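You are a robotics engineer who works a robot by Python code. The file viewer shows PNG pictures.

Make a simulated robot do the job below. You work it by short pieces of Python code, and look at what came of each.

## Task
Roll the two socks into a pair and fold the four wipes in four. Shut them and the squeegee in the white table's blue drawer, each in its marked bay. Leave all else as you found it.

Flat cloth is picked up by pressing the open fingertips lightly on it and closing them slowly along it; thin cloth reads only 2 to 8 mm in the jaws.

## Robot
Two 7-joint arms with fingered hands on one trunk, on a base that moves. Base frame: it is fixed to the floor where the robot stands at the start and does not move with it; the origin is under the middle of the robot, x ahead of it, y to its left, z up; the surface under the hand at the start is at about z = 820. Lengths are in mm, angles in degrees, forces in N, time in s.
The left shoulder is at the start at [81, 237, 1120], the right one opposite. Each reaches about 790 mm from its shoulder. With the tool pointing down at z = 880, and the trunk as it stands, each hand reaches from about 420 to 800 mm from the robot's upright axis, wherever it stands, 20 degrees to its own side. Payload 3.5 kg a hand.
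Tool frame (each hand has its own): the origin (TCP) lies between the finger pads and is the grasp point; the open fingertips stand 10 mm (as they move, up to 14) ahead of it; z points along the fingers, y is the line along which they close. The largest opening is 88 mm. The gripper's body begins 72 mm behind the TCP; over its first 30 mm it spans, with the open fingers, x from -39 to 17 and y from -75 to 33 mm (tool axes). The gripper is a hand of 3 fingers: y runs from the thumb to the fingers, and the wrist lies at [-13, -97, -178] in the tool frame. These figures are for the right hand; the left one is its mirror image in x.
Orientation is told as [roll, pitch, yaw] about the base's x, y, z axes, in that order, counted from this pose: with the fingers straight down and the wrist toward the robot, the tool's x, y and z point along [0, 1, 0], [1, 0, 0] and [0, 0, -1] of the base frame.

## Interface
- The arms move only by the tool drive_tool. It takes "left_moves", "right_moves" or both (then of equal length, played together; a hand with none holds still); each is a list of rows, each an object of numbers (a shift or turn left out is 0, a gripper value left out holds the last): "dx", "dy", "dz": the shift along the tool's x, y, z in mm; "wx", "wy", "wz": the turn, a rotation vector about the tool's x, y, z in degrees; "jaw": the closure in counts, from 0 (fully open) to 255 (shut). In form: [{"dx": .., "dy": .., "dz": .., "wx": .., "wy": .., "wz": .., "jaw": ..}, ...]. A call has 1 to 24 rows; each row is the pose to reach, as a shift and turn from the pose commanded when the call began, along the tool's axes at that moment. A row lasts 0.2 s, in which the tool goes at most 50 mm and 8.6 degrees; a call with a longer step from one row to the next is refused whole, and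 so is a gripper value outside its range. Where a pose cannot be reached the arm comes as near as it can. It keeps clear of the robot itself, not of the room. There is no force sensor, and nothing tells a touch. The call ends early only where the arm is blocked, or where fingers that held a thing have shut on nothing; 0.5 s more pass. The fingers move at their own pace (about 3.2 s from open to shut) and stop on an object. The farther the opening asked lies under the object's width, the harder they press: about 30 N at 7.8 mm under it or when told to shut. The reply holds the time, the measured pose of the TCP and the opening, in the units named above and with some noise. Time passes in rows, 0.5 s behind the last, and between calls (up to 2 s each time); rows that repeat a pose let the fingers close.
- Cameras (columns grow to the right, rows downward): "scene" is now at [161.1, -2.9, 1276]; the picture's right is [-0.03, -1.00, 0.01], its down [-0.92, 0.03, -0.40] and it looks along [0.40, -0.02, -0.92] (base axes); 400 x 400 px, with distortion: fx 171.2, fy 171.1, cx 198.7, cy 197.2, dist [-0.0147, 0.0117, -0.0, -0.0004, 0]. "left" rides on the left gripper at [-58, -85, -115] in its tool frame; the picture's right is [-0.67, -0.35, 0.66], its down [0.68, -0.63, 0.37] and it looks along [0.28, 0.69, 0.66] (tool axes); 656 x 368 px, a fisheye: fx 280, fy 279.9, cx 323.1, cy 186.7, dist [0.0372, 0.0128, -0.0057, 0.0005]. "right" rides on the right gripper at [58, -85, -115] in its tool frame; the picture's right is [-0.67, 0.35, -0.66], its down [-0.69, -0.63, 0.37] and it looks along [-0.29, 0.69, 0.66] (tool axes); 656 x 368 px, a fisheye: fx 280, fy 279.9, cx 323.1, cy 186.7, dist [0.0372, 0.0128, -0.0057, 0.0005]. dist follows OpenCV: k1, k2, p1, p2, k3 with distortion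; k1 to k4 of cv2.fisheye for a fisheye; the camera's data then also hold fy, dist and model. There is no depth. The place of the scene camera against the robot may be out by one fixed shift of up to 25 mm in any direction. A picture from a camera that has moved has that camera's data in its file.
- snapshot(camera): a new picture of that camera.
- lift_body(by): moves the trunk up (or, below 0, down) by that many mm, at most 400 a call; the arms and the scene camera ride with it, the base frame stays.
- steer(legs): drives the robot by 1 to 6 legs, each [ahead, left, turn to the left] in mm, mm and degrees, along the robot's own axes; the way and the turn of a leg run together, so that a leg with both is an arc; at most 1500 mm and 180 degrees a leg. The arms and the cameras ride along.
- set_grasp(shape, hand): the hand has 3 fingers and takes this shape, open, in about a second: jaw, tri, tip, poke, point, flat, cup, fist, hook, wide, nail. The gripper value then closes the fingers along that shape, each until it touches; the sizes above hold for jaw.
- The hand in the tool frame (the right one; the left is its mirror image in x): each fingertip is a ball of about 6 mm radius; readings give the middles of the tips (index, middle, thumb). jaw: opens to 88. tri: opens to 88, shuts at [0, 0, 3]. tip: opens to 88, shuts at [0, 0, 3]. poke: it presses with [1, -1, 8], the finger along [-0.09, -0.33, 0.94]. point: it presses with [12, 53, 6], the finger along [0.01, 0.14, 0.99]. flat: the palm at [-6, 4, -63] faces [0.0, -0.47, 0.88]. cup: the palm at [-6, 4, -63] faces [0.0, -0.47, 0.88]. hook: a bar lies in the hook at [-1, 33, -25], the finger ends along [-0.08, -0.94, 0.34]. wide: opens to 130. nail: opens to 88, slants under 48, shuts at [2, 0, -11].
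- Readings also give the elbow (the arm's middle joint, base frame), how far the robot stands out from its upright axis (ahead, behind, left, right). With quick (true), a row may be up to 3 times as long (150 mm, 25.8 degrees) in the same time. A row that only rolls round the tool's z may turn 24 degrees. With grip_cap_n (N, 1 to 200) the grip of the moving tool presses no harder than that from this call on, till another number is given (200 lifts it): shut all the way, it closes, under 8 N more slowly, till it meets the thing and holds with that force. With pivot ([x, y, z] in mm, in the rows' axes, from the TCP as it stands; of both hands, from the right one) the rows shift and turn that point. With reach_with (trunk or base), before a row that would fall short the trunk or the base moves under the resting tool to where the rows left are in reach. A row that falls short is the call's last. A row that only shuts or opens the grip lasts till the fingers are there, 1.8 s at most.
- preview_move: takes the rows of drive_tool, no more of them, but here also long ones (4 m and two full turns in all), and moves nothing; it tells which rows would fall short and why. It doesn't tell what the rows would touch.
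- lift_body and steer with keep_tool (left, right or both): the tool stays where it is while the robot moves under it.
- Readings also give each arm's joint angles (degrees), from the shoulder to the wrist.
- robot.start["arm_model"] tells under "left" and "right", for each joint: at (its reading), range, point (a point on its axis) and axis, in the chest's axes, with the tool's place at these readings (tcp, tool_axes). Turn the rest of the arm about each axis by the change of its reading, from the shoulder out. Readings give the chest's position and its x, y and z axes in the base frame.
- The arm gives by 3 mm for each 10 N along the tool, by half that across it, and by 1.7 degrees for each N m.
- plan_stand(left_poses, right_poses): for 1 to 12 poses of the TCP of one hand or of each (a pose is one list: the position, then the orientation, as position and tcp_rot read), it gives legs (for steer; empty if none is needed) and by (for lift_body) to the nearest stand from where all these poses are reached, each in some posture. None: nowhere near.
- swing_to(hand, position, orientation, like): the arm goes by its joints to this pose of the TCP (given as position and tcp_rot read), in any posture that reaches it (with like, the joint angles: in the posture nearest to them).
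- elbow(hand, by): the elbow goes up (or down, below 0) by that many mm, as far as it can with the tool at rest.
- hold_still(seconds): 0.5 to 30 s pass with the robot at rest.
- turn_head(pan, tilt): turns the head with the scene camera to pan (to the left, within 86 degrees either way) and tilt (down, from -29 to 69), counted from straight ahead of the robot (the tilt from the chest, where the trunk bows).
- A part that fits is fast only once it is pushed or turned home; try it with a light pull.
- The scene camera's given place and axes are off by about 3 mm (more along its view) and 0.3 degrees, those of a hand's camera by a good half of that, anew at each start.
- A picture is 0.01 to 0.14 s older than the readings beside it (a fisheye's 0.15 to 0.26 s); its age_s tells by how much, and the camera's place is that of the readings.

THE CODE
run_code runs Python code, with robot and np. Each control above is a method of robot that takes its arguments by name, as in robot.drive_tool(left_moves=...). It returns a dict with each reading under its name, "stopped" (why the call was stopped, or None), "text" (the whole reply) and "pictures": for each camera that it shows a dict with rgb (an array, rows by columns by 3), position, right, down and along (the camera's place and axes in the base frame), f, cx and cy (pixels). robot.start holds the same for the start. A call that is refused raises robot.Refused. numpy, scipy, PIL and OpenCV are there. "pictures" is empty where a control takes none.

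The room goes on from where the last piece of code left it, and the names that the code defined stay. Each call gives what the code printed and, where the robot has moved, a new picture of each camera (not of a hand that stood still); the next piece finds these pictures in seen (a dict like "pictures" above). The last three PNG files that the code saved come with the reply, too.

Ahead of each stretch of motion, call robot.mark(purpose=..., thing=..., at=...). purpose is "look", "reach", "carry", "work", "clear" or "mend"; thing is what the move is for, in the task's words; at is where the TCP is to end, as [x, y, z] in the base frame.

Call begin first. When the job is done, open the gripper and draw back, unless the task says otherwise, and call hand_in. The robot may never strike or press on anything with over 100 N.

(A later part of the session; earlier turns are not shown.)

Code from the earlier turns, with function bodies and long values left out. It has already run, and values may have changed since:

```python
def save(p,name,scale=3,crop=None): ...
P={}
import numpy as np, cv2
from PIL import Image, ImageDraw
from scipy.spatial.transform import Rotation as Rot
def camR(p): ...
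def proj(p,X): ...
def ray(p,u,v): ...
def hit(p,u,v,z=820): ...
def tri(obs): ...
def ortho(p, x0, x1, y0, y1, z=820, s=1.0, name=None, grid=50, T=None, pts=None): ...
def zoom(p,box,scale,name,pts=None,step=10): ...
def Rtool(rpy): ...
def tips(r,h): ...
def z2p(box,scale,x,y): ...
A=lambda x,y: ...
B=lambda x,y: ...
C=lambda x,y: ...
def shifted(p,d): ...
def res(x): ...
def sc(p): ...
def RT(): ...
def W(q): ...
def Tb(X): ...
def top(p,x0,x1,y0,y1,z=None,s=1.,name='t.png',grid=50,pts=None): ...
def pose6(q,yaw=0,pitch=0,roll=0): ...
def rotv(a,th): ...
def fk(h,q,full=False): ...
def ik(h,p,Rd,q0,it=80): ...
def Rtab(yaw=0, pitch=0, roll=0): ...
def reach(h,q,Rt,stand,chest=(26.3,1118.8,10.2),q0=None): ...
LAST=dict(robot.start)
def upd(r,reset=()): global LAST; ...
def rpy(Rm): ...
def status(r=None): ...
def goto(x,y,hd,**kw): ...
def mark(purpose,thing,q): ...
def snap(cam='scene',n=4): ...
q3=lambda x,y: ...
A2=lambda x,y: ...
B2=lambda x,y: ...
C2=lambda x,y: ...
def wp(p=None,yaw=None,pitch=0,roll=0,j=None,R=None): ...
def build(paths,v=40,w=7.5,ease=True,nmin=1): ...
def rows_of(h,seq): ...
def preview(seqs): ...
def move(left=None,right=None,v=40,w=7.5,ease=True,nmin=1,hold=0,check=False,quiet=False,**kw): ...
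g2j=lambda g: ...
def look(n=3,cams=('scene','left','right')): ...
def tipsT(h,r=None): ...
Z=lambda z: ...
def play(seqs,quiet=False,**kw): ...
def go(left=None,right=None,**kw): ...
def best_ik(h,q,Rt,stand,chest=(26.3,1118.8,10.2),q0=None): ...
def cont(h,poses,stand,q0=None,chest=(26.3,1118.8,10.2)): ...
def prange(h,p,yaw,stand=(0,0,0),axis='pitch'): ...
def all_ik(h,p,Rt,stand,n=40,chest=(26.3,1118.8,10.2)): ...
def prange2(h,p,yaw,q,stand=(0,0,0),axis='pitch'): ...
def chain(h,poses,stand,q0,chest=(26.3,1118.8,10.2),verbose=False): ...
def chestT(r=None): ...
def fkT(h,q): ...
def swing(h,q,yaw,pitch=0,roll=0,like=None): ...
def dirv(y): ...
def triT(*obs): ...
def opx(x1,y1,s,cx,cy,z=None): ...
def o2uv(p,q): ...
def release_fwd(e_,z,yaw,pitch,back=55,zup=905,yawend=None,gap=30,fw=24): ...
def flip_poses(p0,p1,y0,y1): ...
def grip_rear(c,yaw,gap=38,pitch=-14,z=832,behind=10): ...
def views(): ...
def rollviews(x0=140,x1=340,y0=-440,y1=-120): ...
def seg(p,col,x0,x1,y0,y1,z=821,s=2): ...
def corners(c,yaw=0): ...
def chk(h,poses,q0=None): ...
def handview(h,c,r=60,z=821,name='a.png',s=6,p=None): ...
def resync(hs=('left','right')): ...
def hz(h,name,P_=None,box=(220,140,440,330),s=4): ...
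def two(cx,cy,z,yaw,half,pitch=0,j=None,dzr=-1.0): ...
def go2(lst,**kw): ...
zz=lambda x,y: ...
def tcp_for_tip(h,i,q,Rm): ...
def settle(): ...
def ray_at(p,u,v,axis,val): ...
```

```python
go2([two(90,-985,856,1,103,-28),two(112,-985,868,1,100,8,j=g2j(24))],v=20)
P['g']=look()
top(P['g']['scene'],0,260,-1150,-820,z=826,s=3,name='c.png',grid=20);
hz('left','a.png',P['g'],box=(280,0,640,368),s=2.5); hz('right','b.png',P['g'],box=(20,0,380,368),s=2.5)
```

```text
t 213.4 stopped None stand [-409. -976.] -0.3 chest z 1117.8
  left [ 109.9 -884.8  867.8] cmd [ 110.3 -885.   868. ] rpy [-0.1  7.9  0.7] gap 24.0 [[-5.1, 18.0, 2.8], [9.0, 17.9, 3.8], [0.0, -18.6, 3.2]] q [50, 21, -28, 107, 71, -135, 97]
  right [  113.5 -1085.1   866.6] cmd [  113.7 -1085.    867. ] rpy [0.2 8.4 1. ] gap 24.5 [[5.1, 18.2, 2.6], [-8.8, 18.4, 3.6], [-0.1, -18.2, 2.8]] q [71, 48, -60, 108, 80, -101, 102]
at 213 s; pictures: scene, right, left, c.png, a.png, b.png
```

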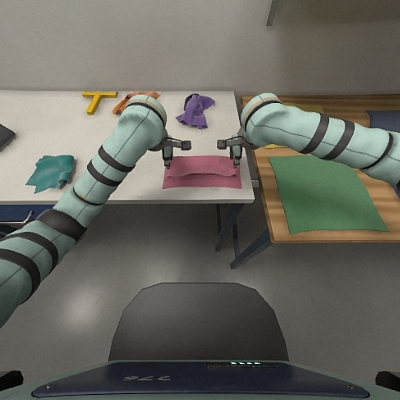

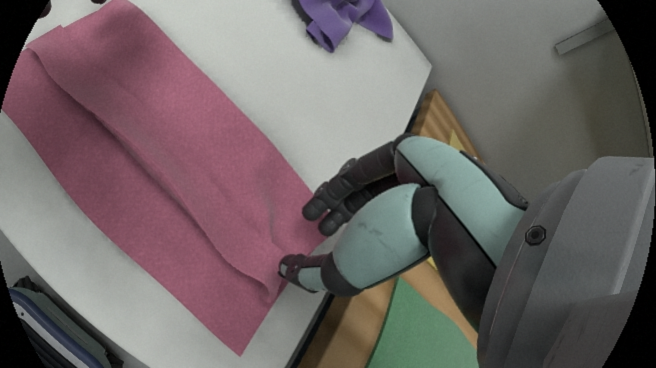

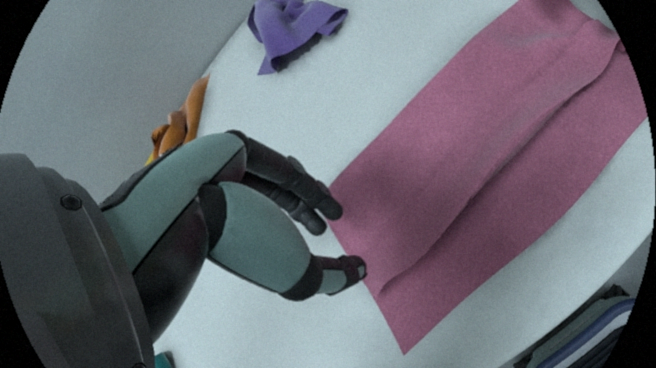

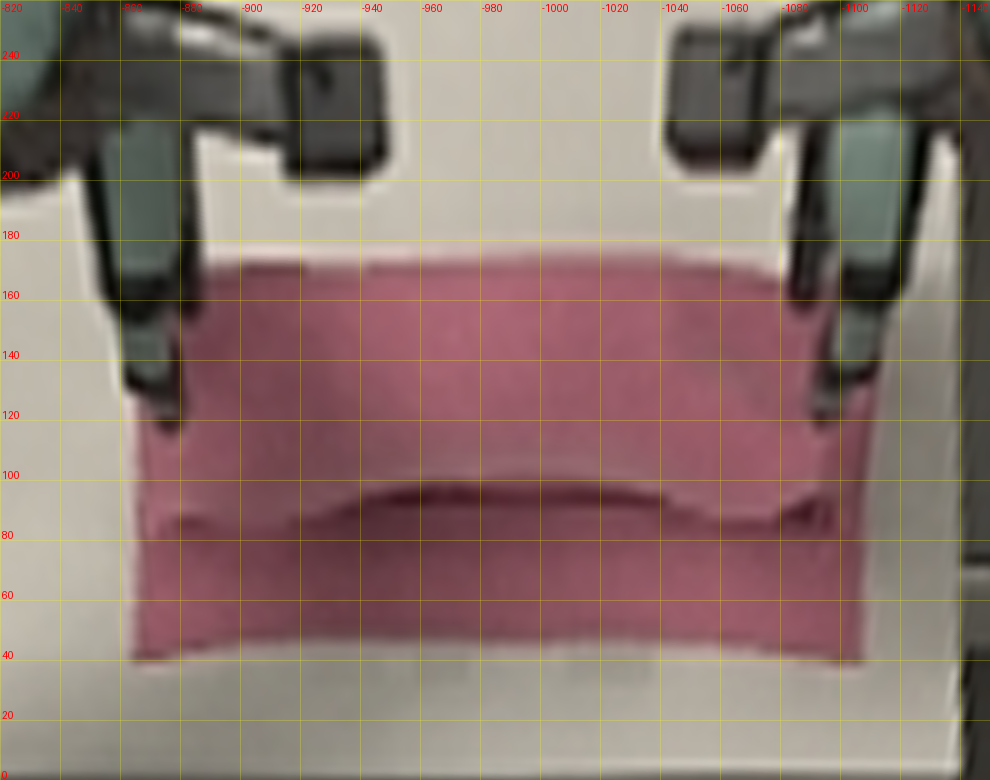

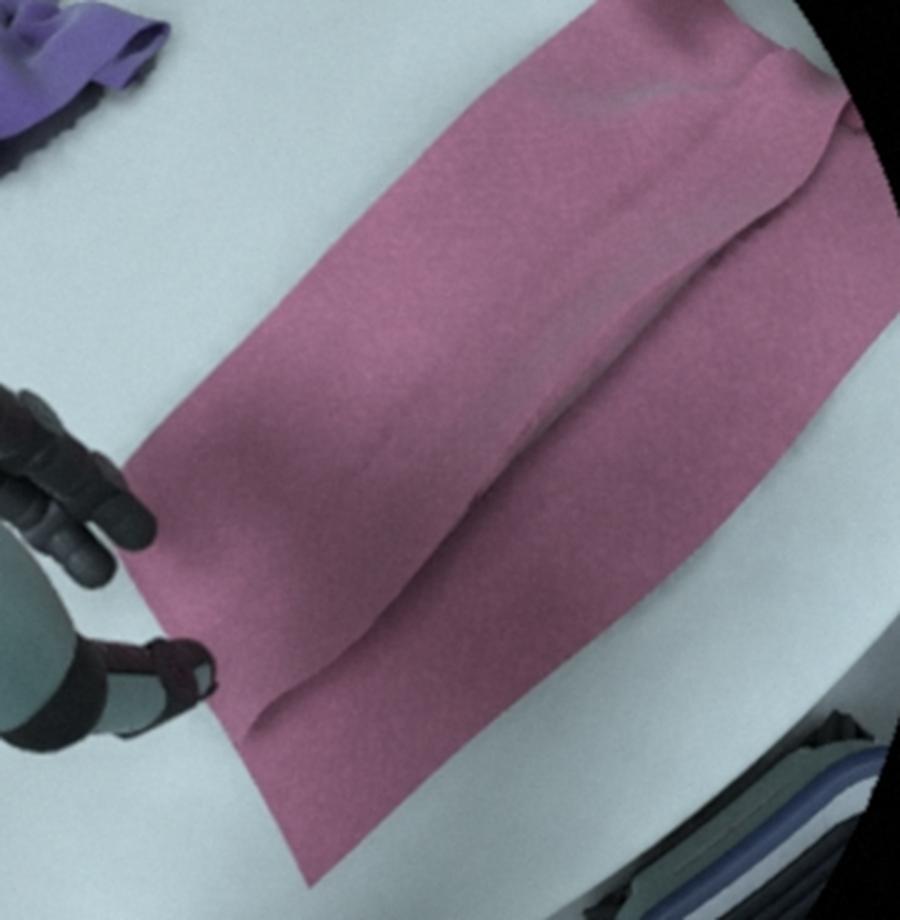

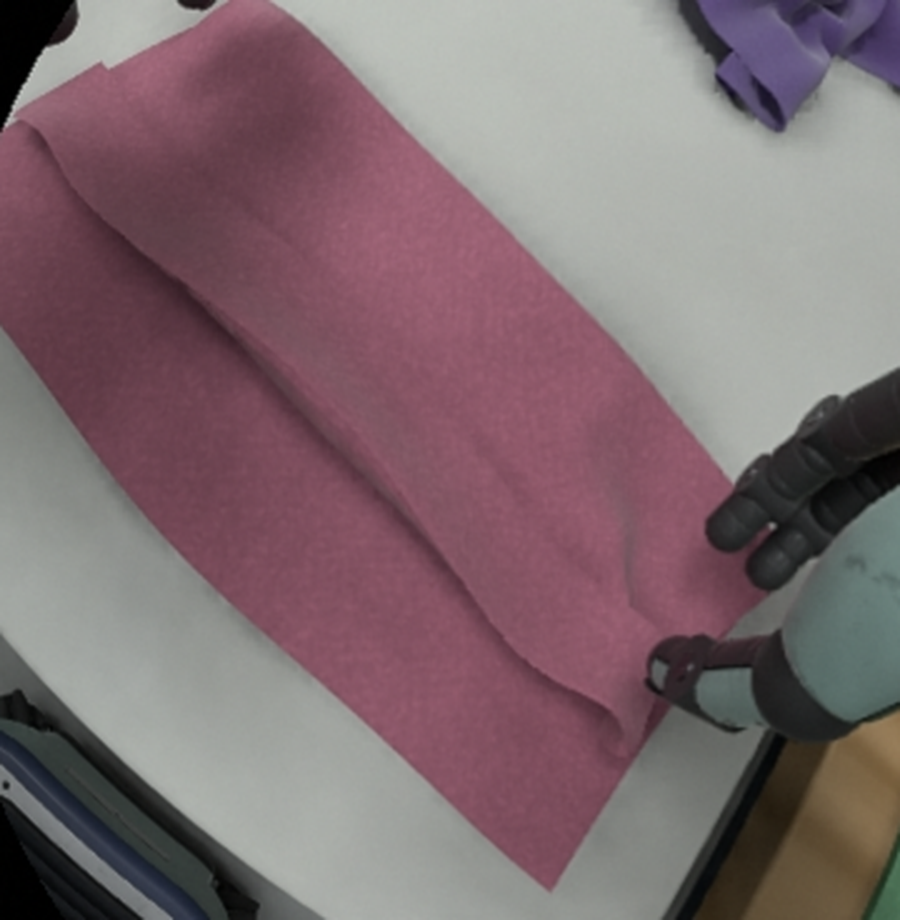

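```python
def topx(p,x0,x1,y0,y1,z,s,name,grid=20,pts=None,gain=4,sig=25):
    im=ortho(sc(p),x0,x1,y0,y1,z,s,None,0,W).astype(np.float32)
    g=cv2.GaussianBlur(im,(0,0),max(0.8,s*0.5)); l=g.mean(2,keepdims=True); b=cv2.GaussianBlur(l,(0,0),sig)[...,None]
    out=np.clip(g*np.clip(1+(gain-1)*(l-b)/np.maximum(b,20),0.3,1.8)*1.15,0,255).astype(np.uint8)
    imm=Image.fromarray(out); dr=ImageDraw.Draw(imm,'RGBA')
    for x in range(int(np.ceil(x0/grid))*grid,int(x1)+1,grid):
        r=(x1-x)*s; dr.line([(0,r),(imm.width,r)],fill=(255,255,0,45)); dr.text((2,r-11),str(x),fill=(255,0,0,255))
    for y in range(int(np.ceil(y0/grid))*grid,int(y1)+1,grid):
        c=(y1-y)*s; dr.line([(c,0),(c,imm.height)],fill=(255,255,0,45)); dr.text((c+2,2),str(y),fill=(255,0,0,255))
    if pts is not None:
        for q in pts:
            c=(y1-q[1])*s; r=(x1-q[0])*s; dr.ellipse([c-3,r-3,c+3,r+3],outline=(0,255,255,255))
    imm.save(name)
topx(snap('left',8),20,200,-1130,-840,826,3.5,'a.png',pts=tipsT('left')); topx(snap('right',8),20,200,-1130,-840,826,3.5,'b.png',pts=tipsT('right'))
```

```text
at 213 s; pictures: a.png, b.png
```

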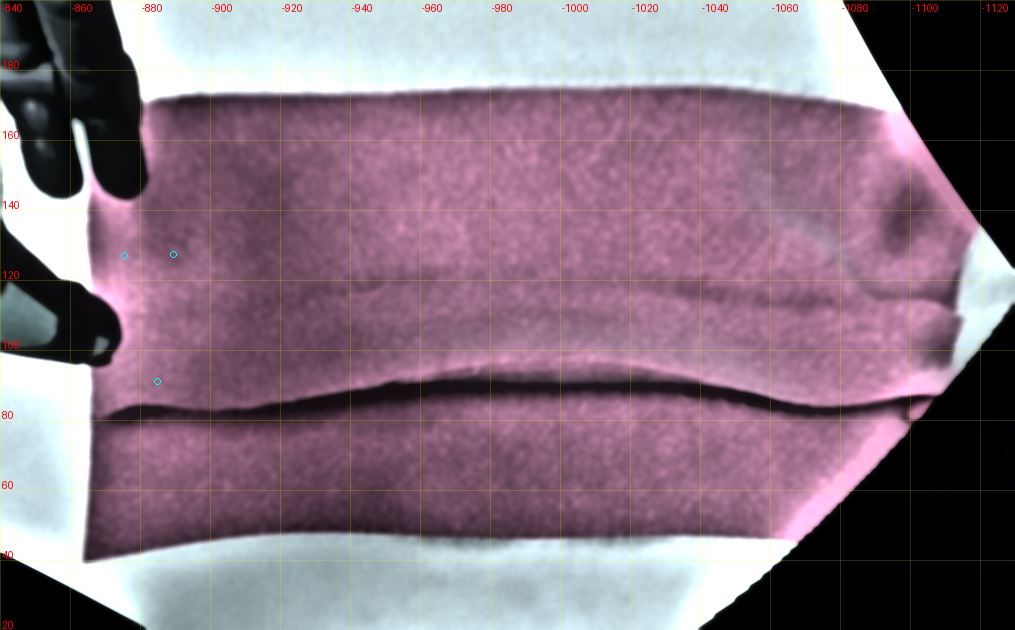

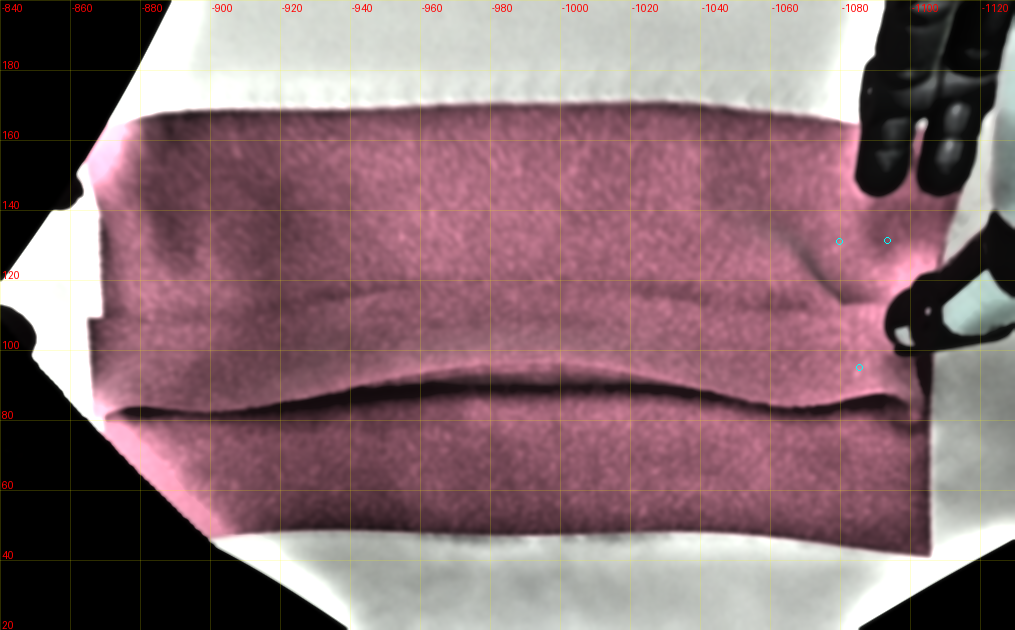

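```python
mark('mend','pink wipe hem',[122,-985,829])
go2([two(122,-985,842,0,82,4),two(122,-985,829.3,0,82,4,dzr=-1.5)],v=[20,8])
go2([two(122-15,-985,829.3,0,82,2.5,j=g2j(54),dzr=-1.5)],ease=False,nmin=8)
P['g']=look()
topx(snap('left',5),20,200,-1130,-840,826,3.5,'a.png',pts=tipsT('left')); topx(snap('right',5),20,200,-1130,-840,826,3.5,'b.png',pts=tipsT('right'))
```

```text
t 214.9 stopped None stand [-409. -976.] -0.3 chest z 1118.1
  left [ 121.9 -903.1  832.1] cmd [ 122.  -903.   829.3] rpy [-0.   3.8 -0.2] gap 24.5 [[-5.1, 18.0, 2.8], [8.7, 17.6, 2.7], [0.0, -18.6, 3.2]] q [49, 21, -34, 103, 56, -119, 89]
  right [  122.9 -1067.5   830.3] cmd [  122.  -1067.    827.8] rpy [ 0.1  3.6 -0.1] gap 24.7 [[5.5, 16.3, 2.7], [-8.9, 18.2, 2.3], [-0.1, -18.2, 2.8]] q [68, 43, -62, 105, 68, -98, 104]
t 216.9 stopped None stand [-409. -976.] -0.3 chest z 1117.9
  left [ 106.7 -902.9  832. ] cmd [ 107.  -903.   829.3] rpy [ 0.   2.1 -0.3] gap 55.4 [[-4.9, 34.5, 3.7], [8.2, 35.9, 2.9], [-0.5, -32.8, 2.3]] q [46, 22, -34, 107, 55, -121, 91]
  right [  107.6 -1066.5   830.4] cmd [  107.  -1067.    827.8] rpy [-0.1  2.1 -0.1] gap 55.9 [[5.2, 35.4, 3.5], [-10.2, 36.1, 3.4], [0.1, -33.4, 2.3]] q [67, 44, -63, 109, 66, -100, 108]
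at 217 s; pictures: scene, right, left, a.png, b.png
```

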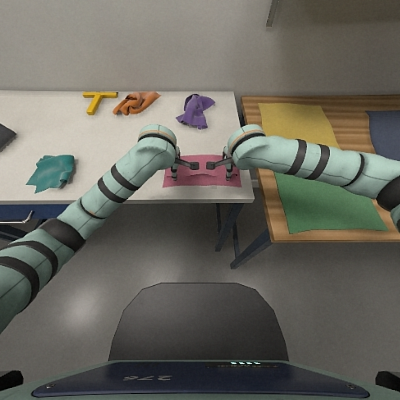

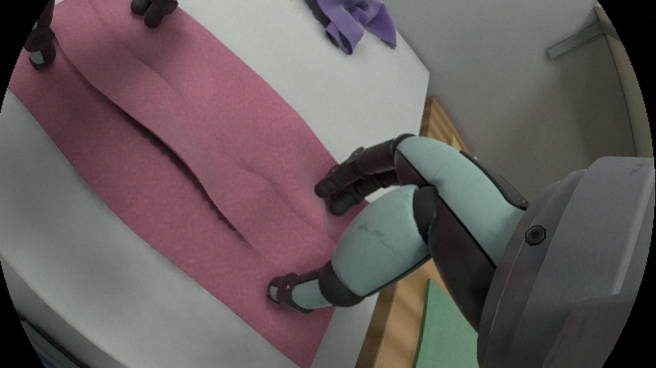

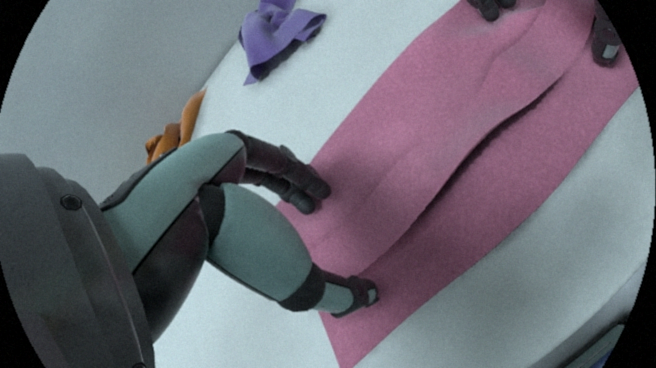

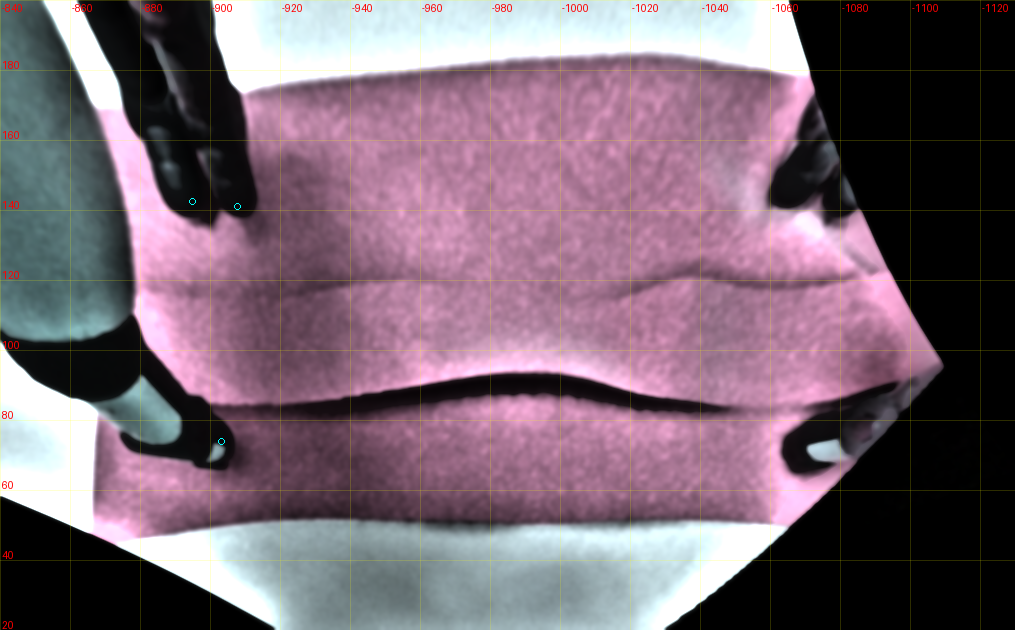

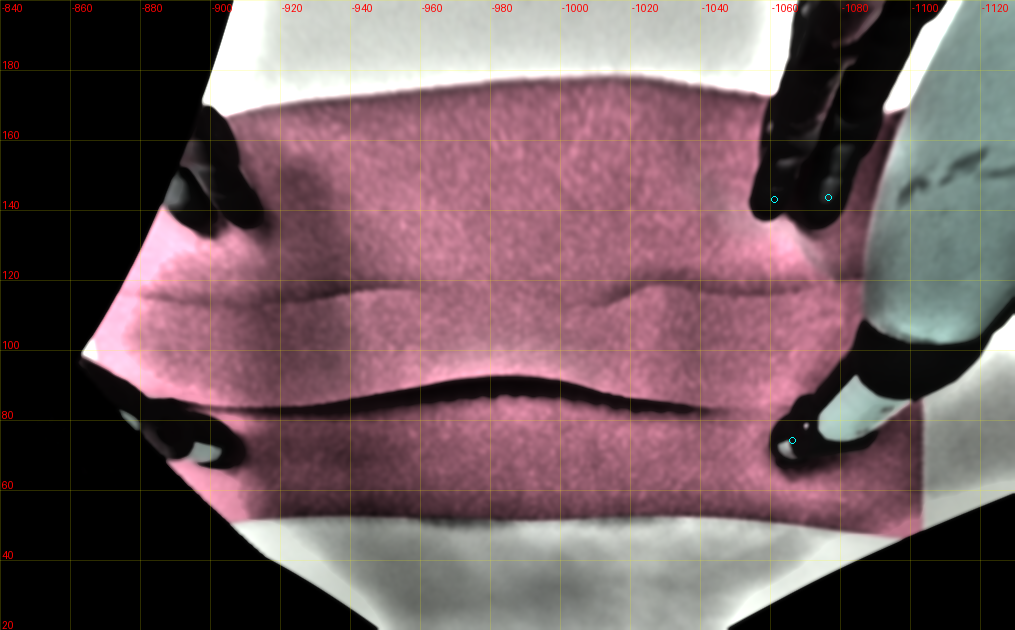

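```python
go2([two(108,-985,846,0,82,0),two(126,-985,846,0,82,-2,j=g2j(22))],v=20,hold=1,quiet=True)
go2([two(126,-985,828,0,82,-2,dzr=-1.5)],v=8)
go2([two(126-15,-985,828,0,82,-1.5,j=g2j(52),dzr=-1.5)],ease=False,nmin=8)
P['g']=look()
topx(snap('left',5),20,200,-1130,-840,826,3.5,'a.png',pts=tipsT('left')); topx(snap('right',5),20,200,-1130,-840,826,3.5,'b.png',pts=tipsT('right'))
```

```text
t 220.5 stopped None stand [-410. -976.] -0.3 chest z 1118.2
  left [ 124.9 -902.9  832. ] cmd [ 126. -903.  828.] rpy [-0.  -1.8 -0.1] gap 21.4 [[-5.1, 16.0, 3.8], [9.4, 17.6, 2.6], [0.4, -17.0, 3.2]] q [47, 23, -36, 105, 49, -114, 88]
  right [  125.4 -1067.5   830. ] cmd [  126.  -1067.    826.5] rpy [ 0.  -1.9 -0.1] gap 22.1 [[4.8, 17.6, 3.7], [-8.3, 16.6, 4.3], [-0.3, -17.2, 2.1]] q [66, 43, -63, 107, 60, -97, 106]
t 222.6 stopped None stand [-410. -976.] -0.3 chest z 1117.9
  left [ 110.9 -903.1  831.3] cmd [ 111. -903.  828.] rpy [-0.1 -1.1 -0. ] gap 57.1 [[-5.5, 32.4, 3.0], [9.0, 31.4, 2.7], [-0.3, -38.5, 2.8]] q [46, 23, -36, 108, 51, -117, 91]
  right [  110.2 -1066.9   830.1] cmd [  111.  -1067.    826.5] rpy [ 0.1 -1.3 -0.1] gap 51.1 [[5.5, 26.9, 3.1], [-9.3, 28.0, 2.7], [-0.1, -37.2, 2.6]] q [65, 44, -63, 111, 61, -100, 108]
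at 224 s; pictures: scene, right, left, a.png, b.png
```

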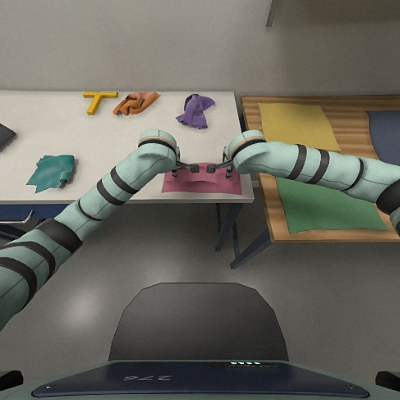

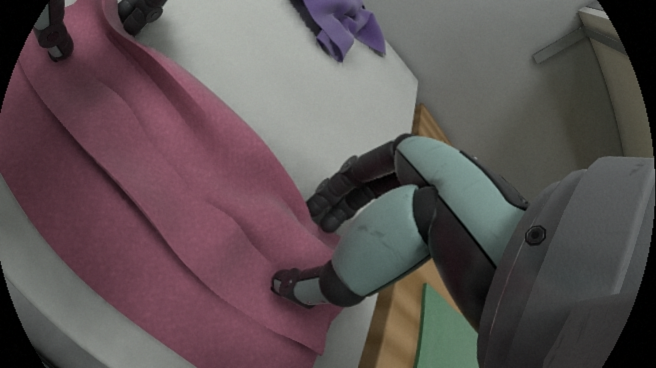

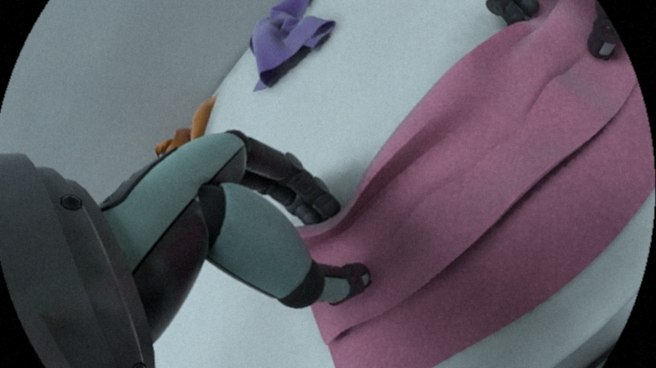

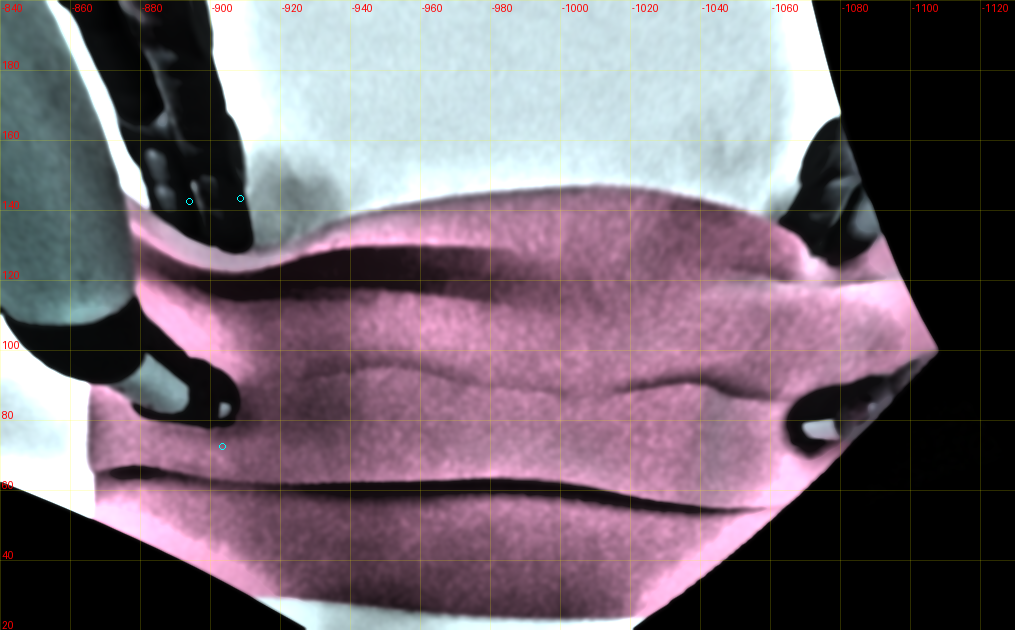

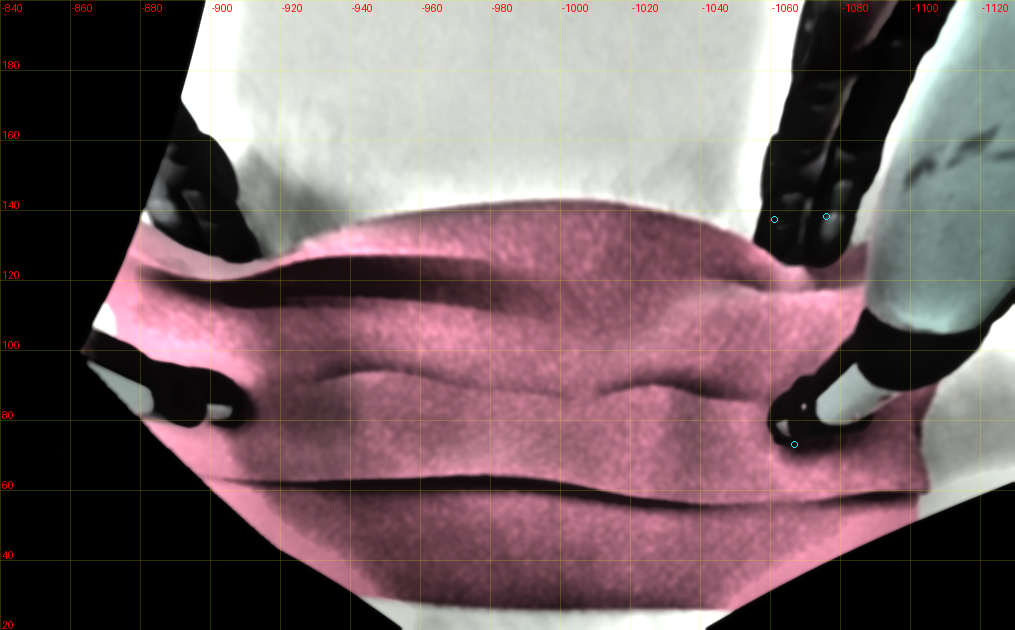

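```python
S=snap('scene',6)
top(S,-60,200,-1150,-820,z=820.5,s=3.5,name='c.png',grid=20);
top(snap('left',3),-60,200,-1150,-820,z=820.5,s=3.5,name='a.png',grid=20);
print(corners(seg(S,'pink',-20,330,-1140,-830)))
```

```text
{'FL': array([ 104. , -867.5]), 'FR': array([  120.5, -1095. ]), 'NL': array([  30. , -863.5]), 'NR': array([   20., -1104.])}
at 224 s; pictures: c.png, a.png
```

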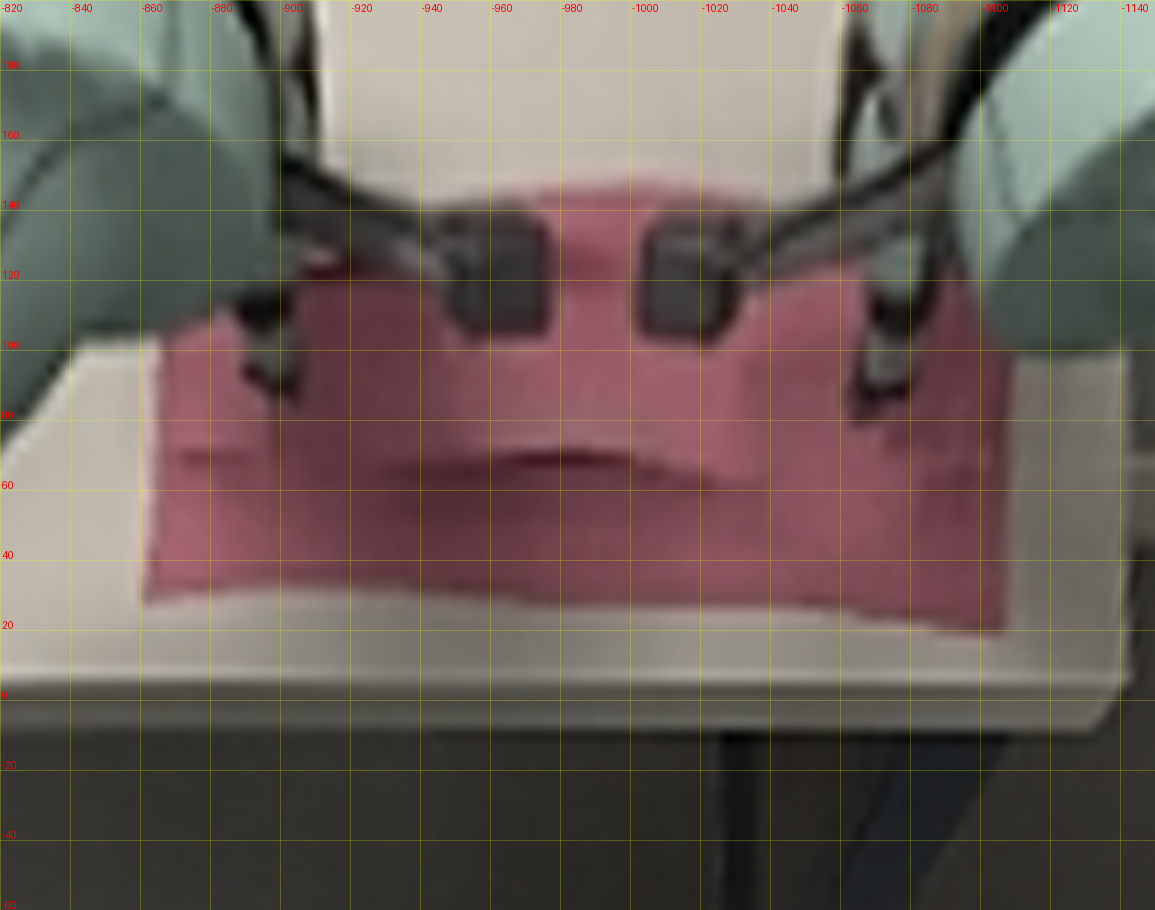

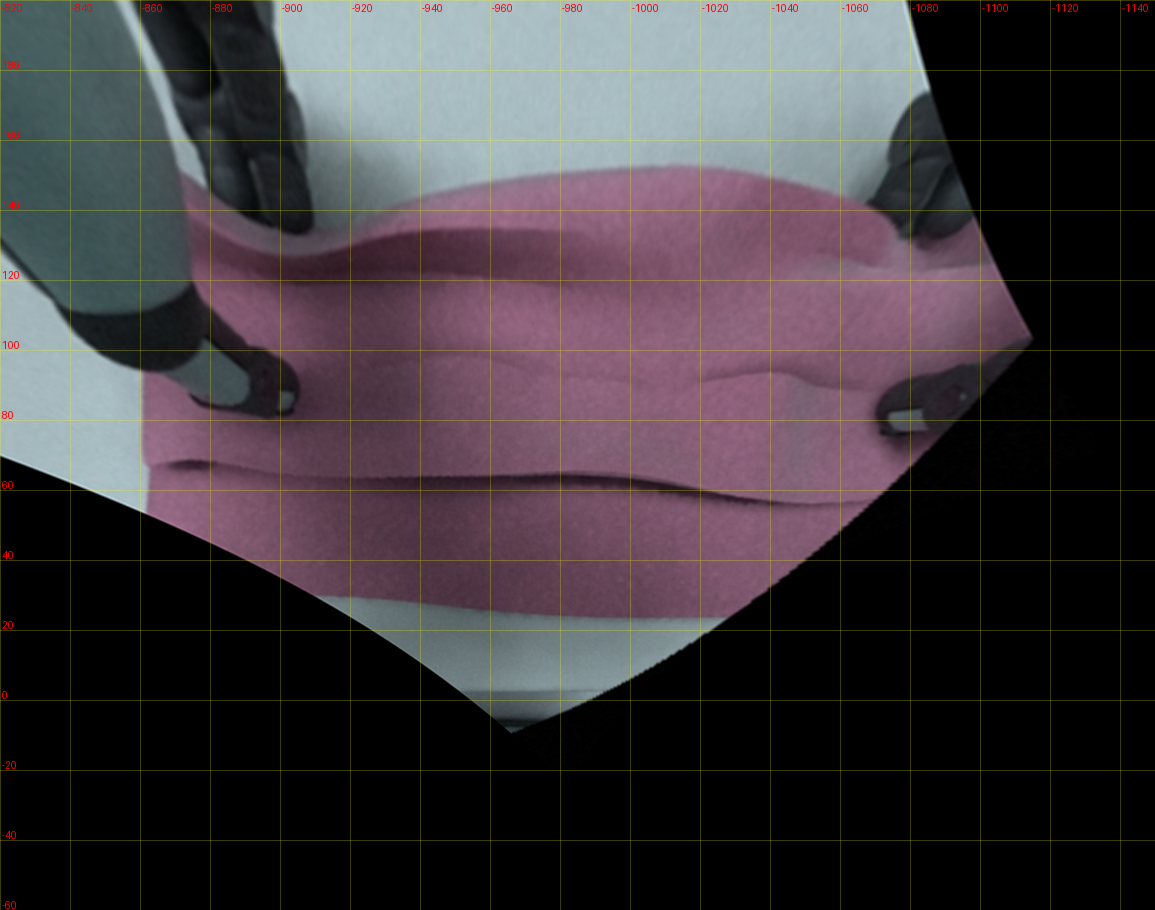

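```python
Rr_=P['R']; print('wood top', triT((P['f']['scene'],313.5,97.5),(P['g']['scene'],240.5,97)))
zoom(S,(225,80,400,260),5,'a.png')
def Rcl(pitch,splay=0,yaw=0): return Rtab(yaw,pitch)@Rot.from_euler('y',splay,degrees=True).as_matrix()
print(Rcl(-60,20)[:,2])
for st in[(-530,-985,0),(-560,-985,0)]:
  for h,y in(('left',-882),('right',-1087)):
    print(st,h); chain(h,[([50,y,850],Rtab(0,-10)),([-25,y,830],Rtab(0,-50)),([-12,y,815],Rtab(0,-70)),([10,y,950],Rtab(0,-45)),([10,y,1090],Rtab(0,-25)),([170,y,950],Rtab(0,-25)),([25,y,840],Rtab(0,-55))],st,LAST[h+'_joint angles'],verbose=True)
```

```text
wood top (array([  482.9, -1157.2,   847.4]), [[0.1, -0.5], [0.0, 0.5]])
[ 0.81379768  0.34202014 -0.46984631]
(-530, -985, 0) left
[  50 -882  850] [  0. -10.   0.] [  49.   29.  -37.  103.   42. -100.   83.] 0.1
[ -25 -882  830] [  0. -50.   0.] [ 28.  34. -56. 116. -28. -81. 107.] 0.0
[ -12 -882  815] [  0. -70.   0.] [ 28.  30. -60.  98. -60. -81. 131.] 0.0
[  10 -882  950] [  0. -45.   0.] [ 38.  30. -39. 126.   2. -92.  85.] 0.0
[  10 -882 1090] [  0. -25.   0.] [  61.    5.   -8.  123.   50. -146.   77.] 0.1
[ 170 -882  950] [  0. -25.   0.] [ 62.  23. -28.  84.  28. -82.  66.] 0.0
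[  25 -882  840] [  0. -55.   0.] [ 25.  25. -43. 106. -41. -63.  98.] 0.0
(-530, -985, 0) right
[   50 -1087   850] [  0. -10.   0.] [ 66.  44. -62. 104.  51. -91. 102.] 0.0
[  -25 -1087   830] [  0. -50.   0.] [  46.   42.  -76.  116.  -13. -101.  129.] 0.0
[  -12 -1087   815] [  0. -70.   0.] [  44.   36.  -81.   98.  -37. -104.  145.] 0.1
[   10 -1087   950] [  0. -45.   0.] [  56.   46.  -60.  127.   14. -104.  113.] 0.0
[   10 -1087  1090] [  0. -25.   0.] [  73.   40.  -33.  123.   75. -135.  110.] 0.1
[  170 -1087   950] [  0. -25.   0.] [ 69.  34. -45.  85.  36. -79.  81.] 0.1
[   25 -1087   840] [  0. -55.   0.] [ 37.  35. -59. 107. -30. -80. 114.] 0.0
(-560, -985, 0) left
[  50 -882  850] [  0. -10.   0.] [ 53.  28. -37.  96.  42. -95.  79.] 0.0
[ -25 -882  830] [  0. -50.   0.] [ 31.  32. -53. 111. -28. -76. 105.] 0.0
[ -12 -882  815] [  0. -70.   0.] [ 30.  28. -57.  93. -61. -76. 132.] 0.0
[  10 -882  950] [  0. -45.   0.] [ 40.  29. -37. 120.   2. -87.  83.] 0.0
[  10 -882 1090] [  0. -25.   0.] [  63.   11.  -10.  116.   49. -136.   76.] 0.0
[ 170 -882  950] [  0. -25.   0.] [ 66.  22. -28.  74.  27. -75.  63.] 0.2
[  25 -882  840] [  0. -55.   0.] [ 28.  23. -41. 101. -41. -59.  97.] 0.0
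(-560, -985, 0) right
[   50 -1087   850] [  0. -10.   0.] [ 68.  42. -61.  96.  50. -86.  97.] 0.1
[  -25 -1087   830] [  0. -50.   0.] [ 47.  41. -73. 112. -14. -95. 126.] 0.0
[  -12 -1087   815] [  0. -70.   0.] [ 45.  35. -77.  93. -40. -97. 144.] 0.2
[   10 -1087   950] [  0. -45.   0.] [ 57.  45. -58. 121.  13. -97. 110.] 0.0
[   10 -1087  1090] [  0. -25.   0.] [  75.   41.  -35.  117.   69. -125.  103.] 0.0
[  170 -1087   950] [  0. -25.   0.] [ 73.  32. -47.  75.  36. -72.  77.] 0.0
[   25 -1087   840] [  0. -55.   0.] [ 40.  34. -57. 101. -30. -75. 114.] 0.0
at 224 s; pictures: a.png
```

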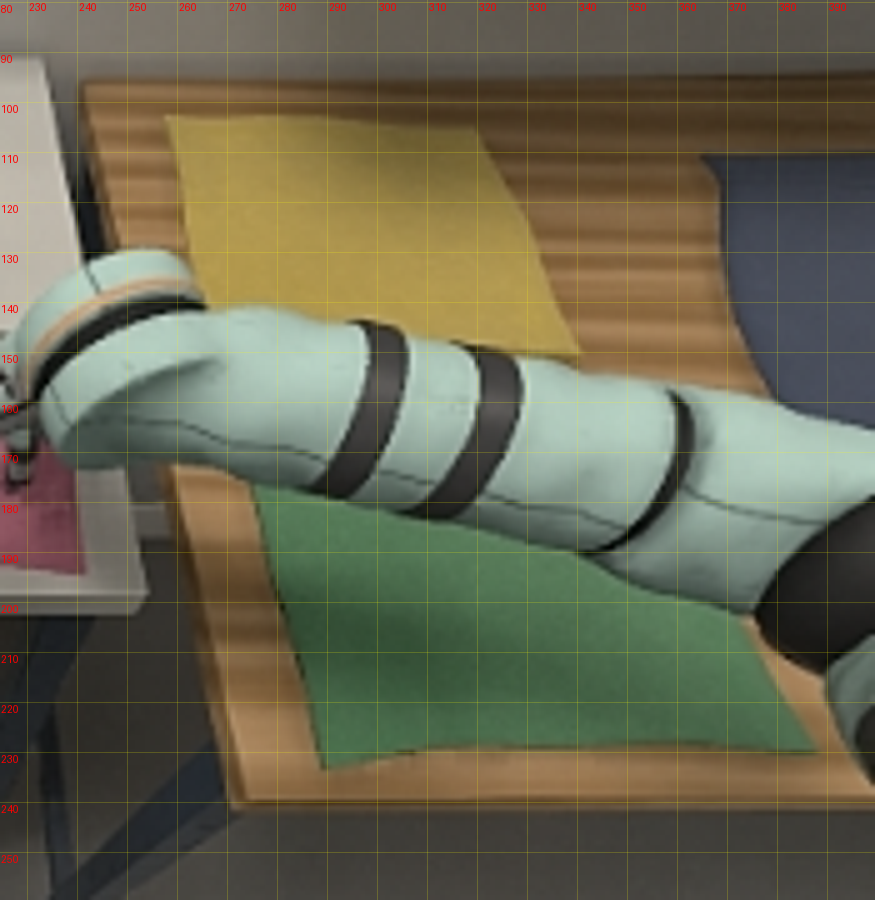

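```python
print(triT((S,269,157),(P['g']['right'],424,283)))
zw=triT((S,269,157),(P['g']['right'],424,283))[0][2]
print(ray_at(S,272,239.5,2,zw))
mark('mend','pink wipe to the table edge',[60,-985,835])
go([wp([110,-903,833],0,-8),wp([60,-900,833],0,-8)],[wp([110,-1067,831.5],0,-8),wp([68,-1064,831.5],0,-8)],v=8)
P['g']=look()
top(P['g']['scene'],-60,200,-1150,-820,z=820.5,s=3.5,name='c.png',grid=20);
```

```text
(array([  195. , -1236.7,   793.3]), [[-0.0, -0.0], [0.1, 0.1]])
[ -112. -1181.   793.]
t 226.2 stopped None stand [-409. -976.] -0.3 chest z 1118.5
  left [  60.  -899.9  833.9] cmd [  60. -900.  833.] rpy [-0.1 -8.   0.1] gap 28.3 [[-4.7, 18.3, 2.8], [8.4, 18.2, 3.2], [0.0, -19.7, 1.4]] q [37, 23, -40, 122, 41, -121, 95]
  right [   68.6 -1064.5   833. ] cmd [   68.  -1064.    831.5] rpy [-0.2 -8.1  0. ] gap 25.7 [[5.3, 17.0, 3.5], [-8.8, 15.8, 2.9], [0.0, -19.5, 2.1]] q [61, 44, -65, 122, 54, -109, 119]
at 226 s; pictures: scene, right, left, c.png
```

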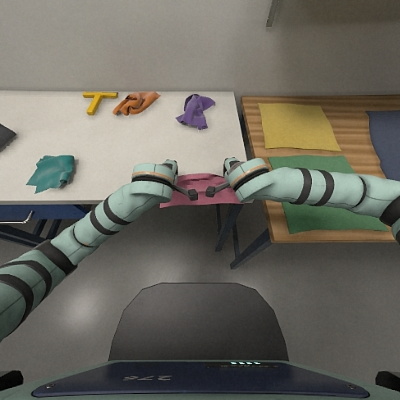

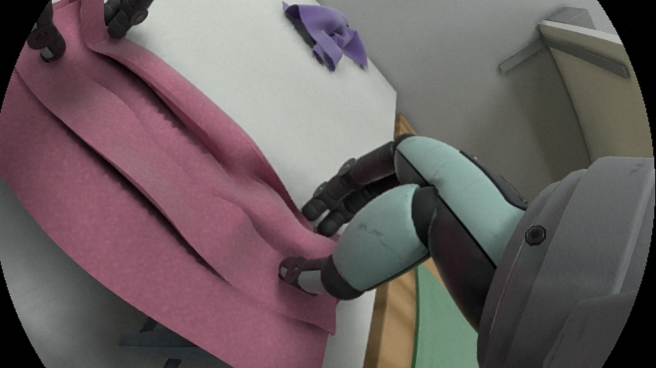

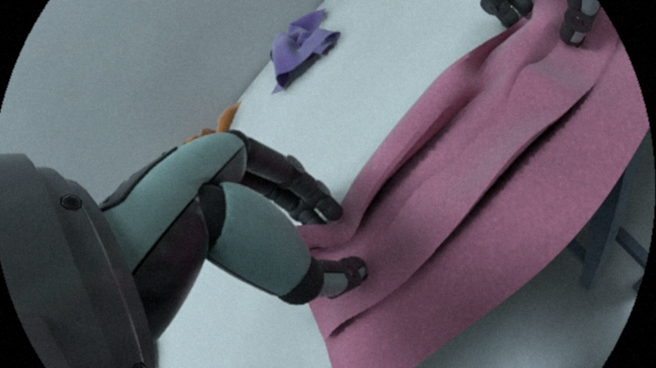

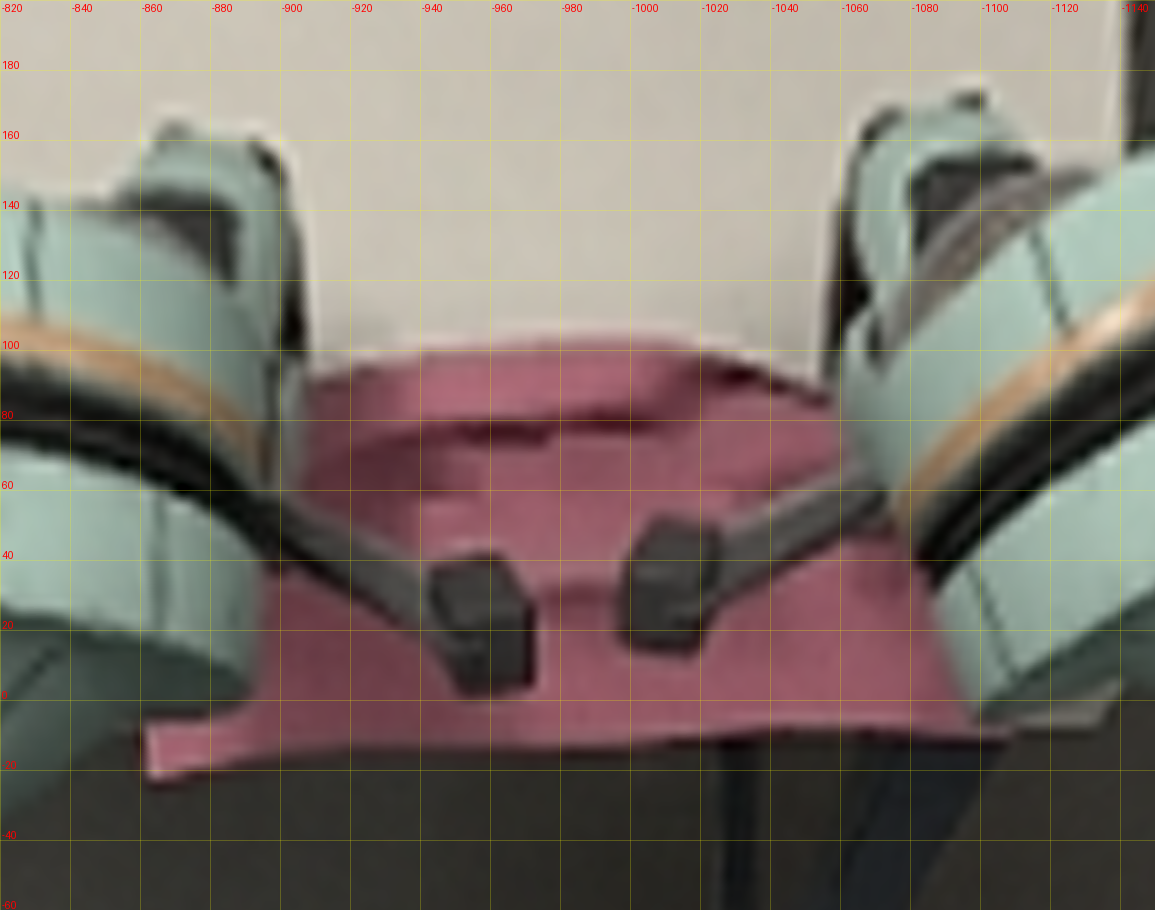

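```python
go([wp([58,-900,833],0,-8)],[wp([56,-1064,831.5],0,-8)],v=6,quiet=True)
mark('reach','pink wipe near corners',[-10,-985,826])
go([wp([58,-900,850],0,-10),wp([70,-885,875],0,-30,j=g2j(44))],[wp([56,-1064,850],0,-10),wp([70,-1083,875],0,-30,j=g2j(44))],v=20,grip_cap_n=200)
goto(-535,-980,0); settle(); status()
P['g']=look()
top(P['g']['scene'],-60,200,-1150,-820,z=820.5,s=3.5,name='c.png',grid=20);
```

```text
t 228.6 stopped None stand [-409. -976.] -0.3 chest z 1118.5
  left [  69.7 -885.1  874.9] cmd [  70. -885.  875.] rpy [ -0.3 -30.1   0.2] gap 41.8 [[-4.6, 26.9, 4.0], [9.1, 27.2, 4.4], [0.2, -28.1, 3.7]] q [38, 33, -50, 130, 16, -108, 99]
  right [   69.6 -1083.4   874.7] cmd [   70. -1083.   875.] rpy [ -0.1 -30.    0.1] gap 42.0 [[5.0, 28.0, 4.0], [-8.8, 28.9, 2.5], [-0.2, -28.3, 4.0]] q [58, 49, -71, 132, 29, -113, 126]
t 231.0 stopped None stand [-547. -979.] 0.3 chest z 1118.5
  left [ -61.5 -885.5  874.9] cmd [ -61.5 -885.5  874.9] rpy [ -0.3 -30.1   0.6] gap 41.8 [[-4.6, 26.9, 4.0], [9.1, 27.2, 4.4], [0.2, -28.1, 3.7]] q [37, 33, -50, 130, 16, -108, 99]
  right [  -59.7 -1083.9   874.5] cmd [  -59.7 -1083.9   874.5] rpy [ -0.1 -29.9   0.5] gap 42.2 [[5.0, 28.0, 4.0], [-8.8, 28.9, 2.5], [-0.2, -28.3, 4.0]] q [58, 49, -71, 132, 29, -113, 126]
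at 231 s; pictures: scene, right, left, c.png
```

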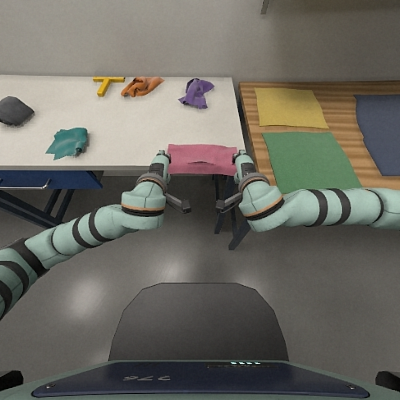

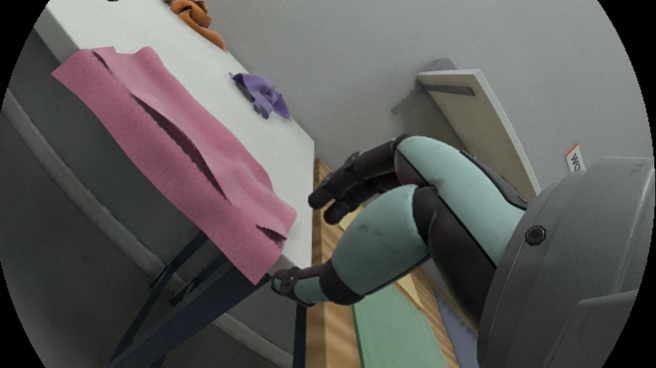

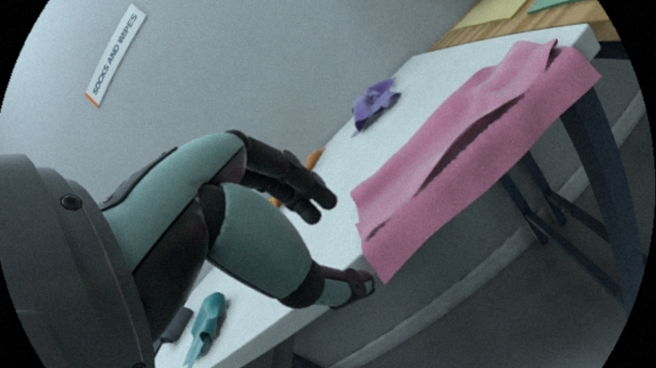

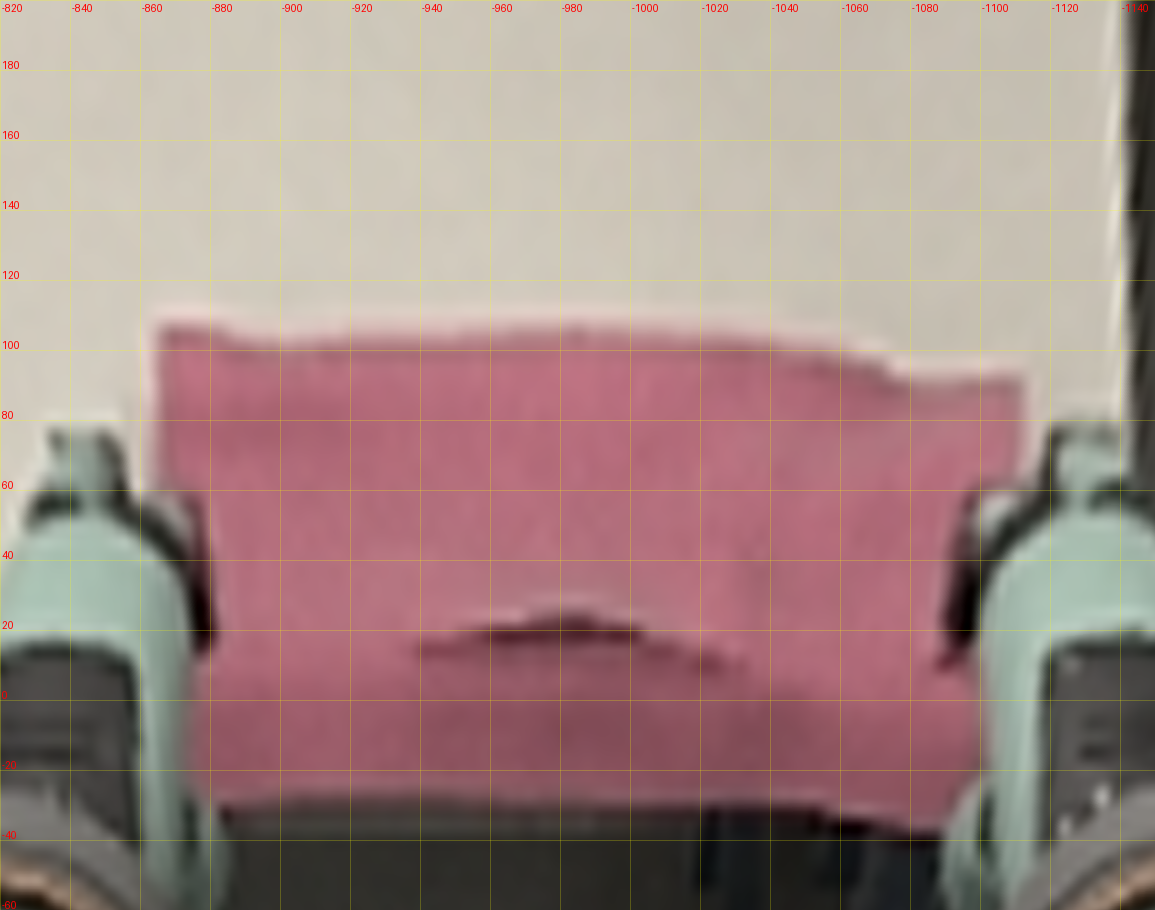

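```python
Lp,Rp=P['g']['left'],P['g']['right']
zoom(Lp,(330,10,630,310),3.5,'a.png',step=20); zoom(Rp,(20,10,340,310),3.5,'b.png',step=20)
print('NL',triT((Lp,385,284),(Rp,52,73))); print('NR',triT((Lp,602,78),(Rp,253,285)))
```

```text
NL (array([ -12.2, -857.7,  791.7]), [[-0.4, -0.3], [-0.3, 0.4]])
NR (array([  -29.1, -1098.9,   799.5]), [[-0.2, 0.1], [0.1, 0.1]])
at 231 s; pictures: a.png, b.png
```

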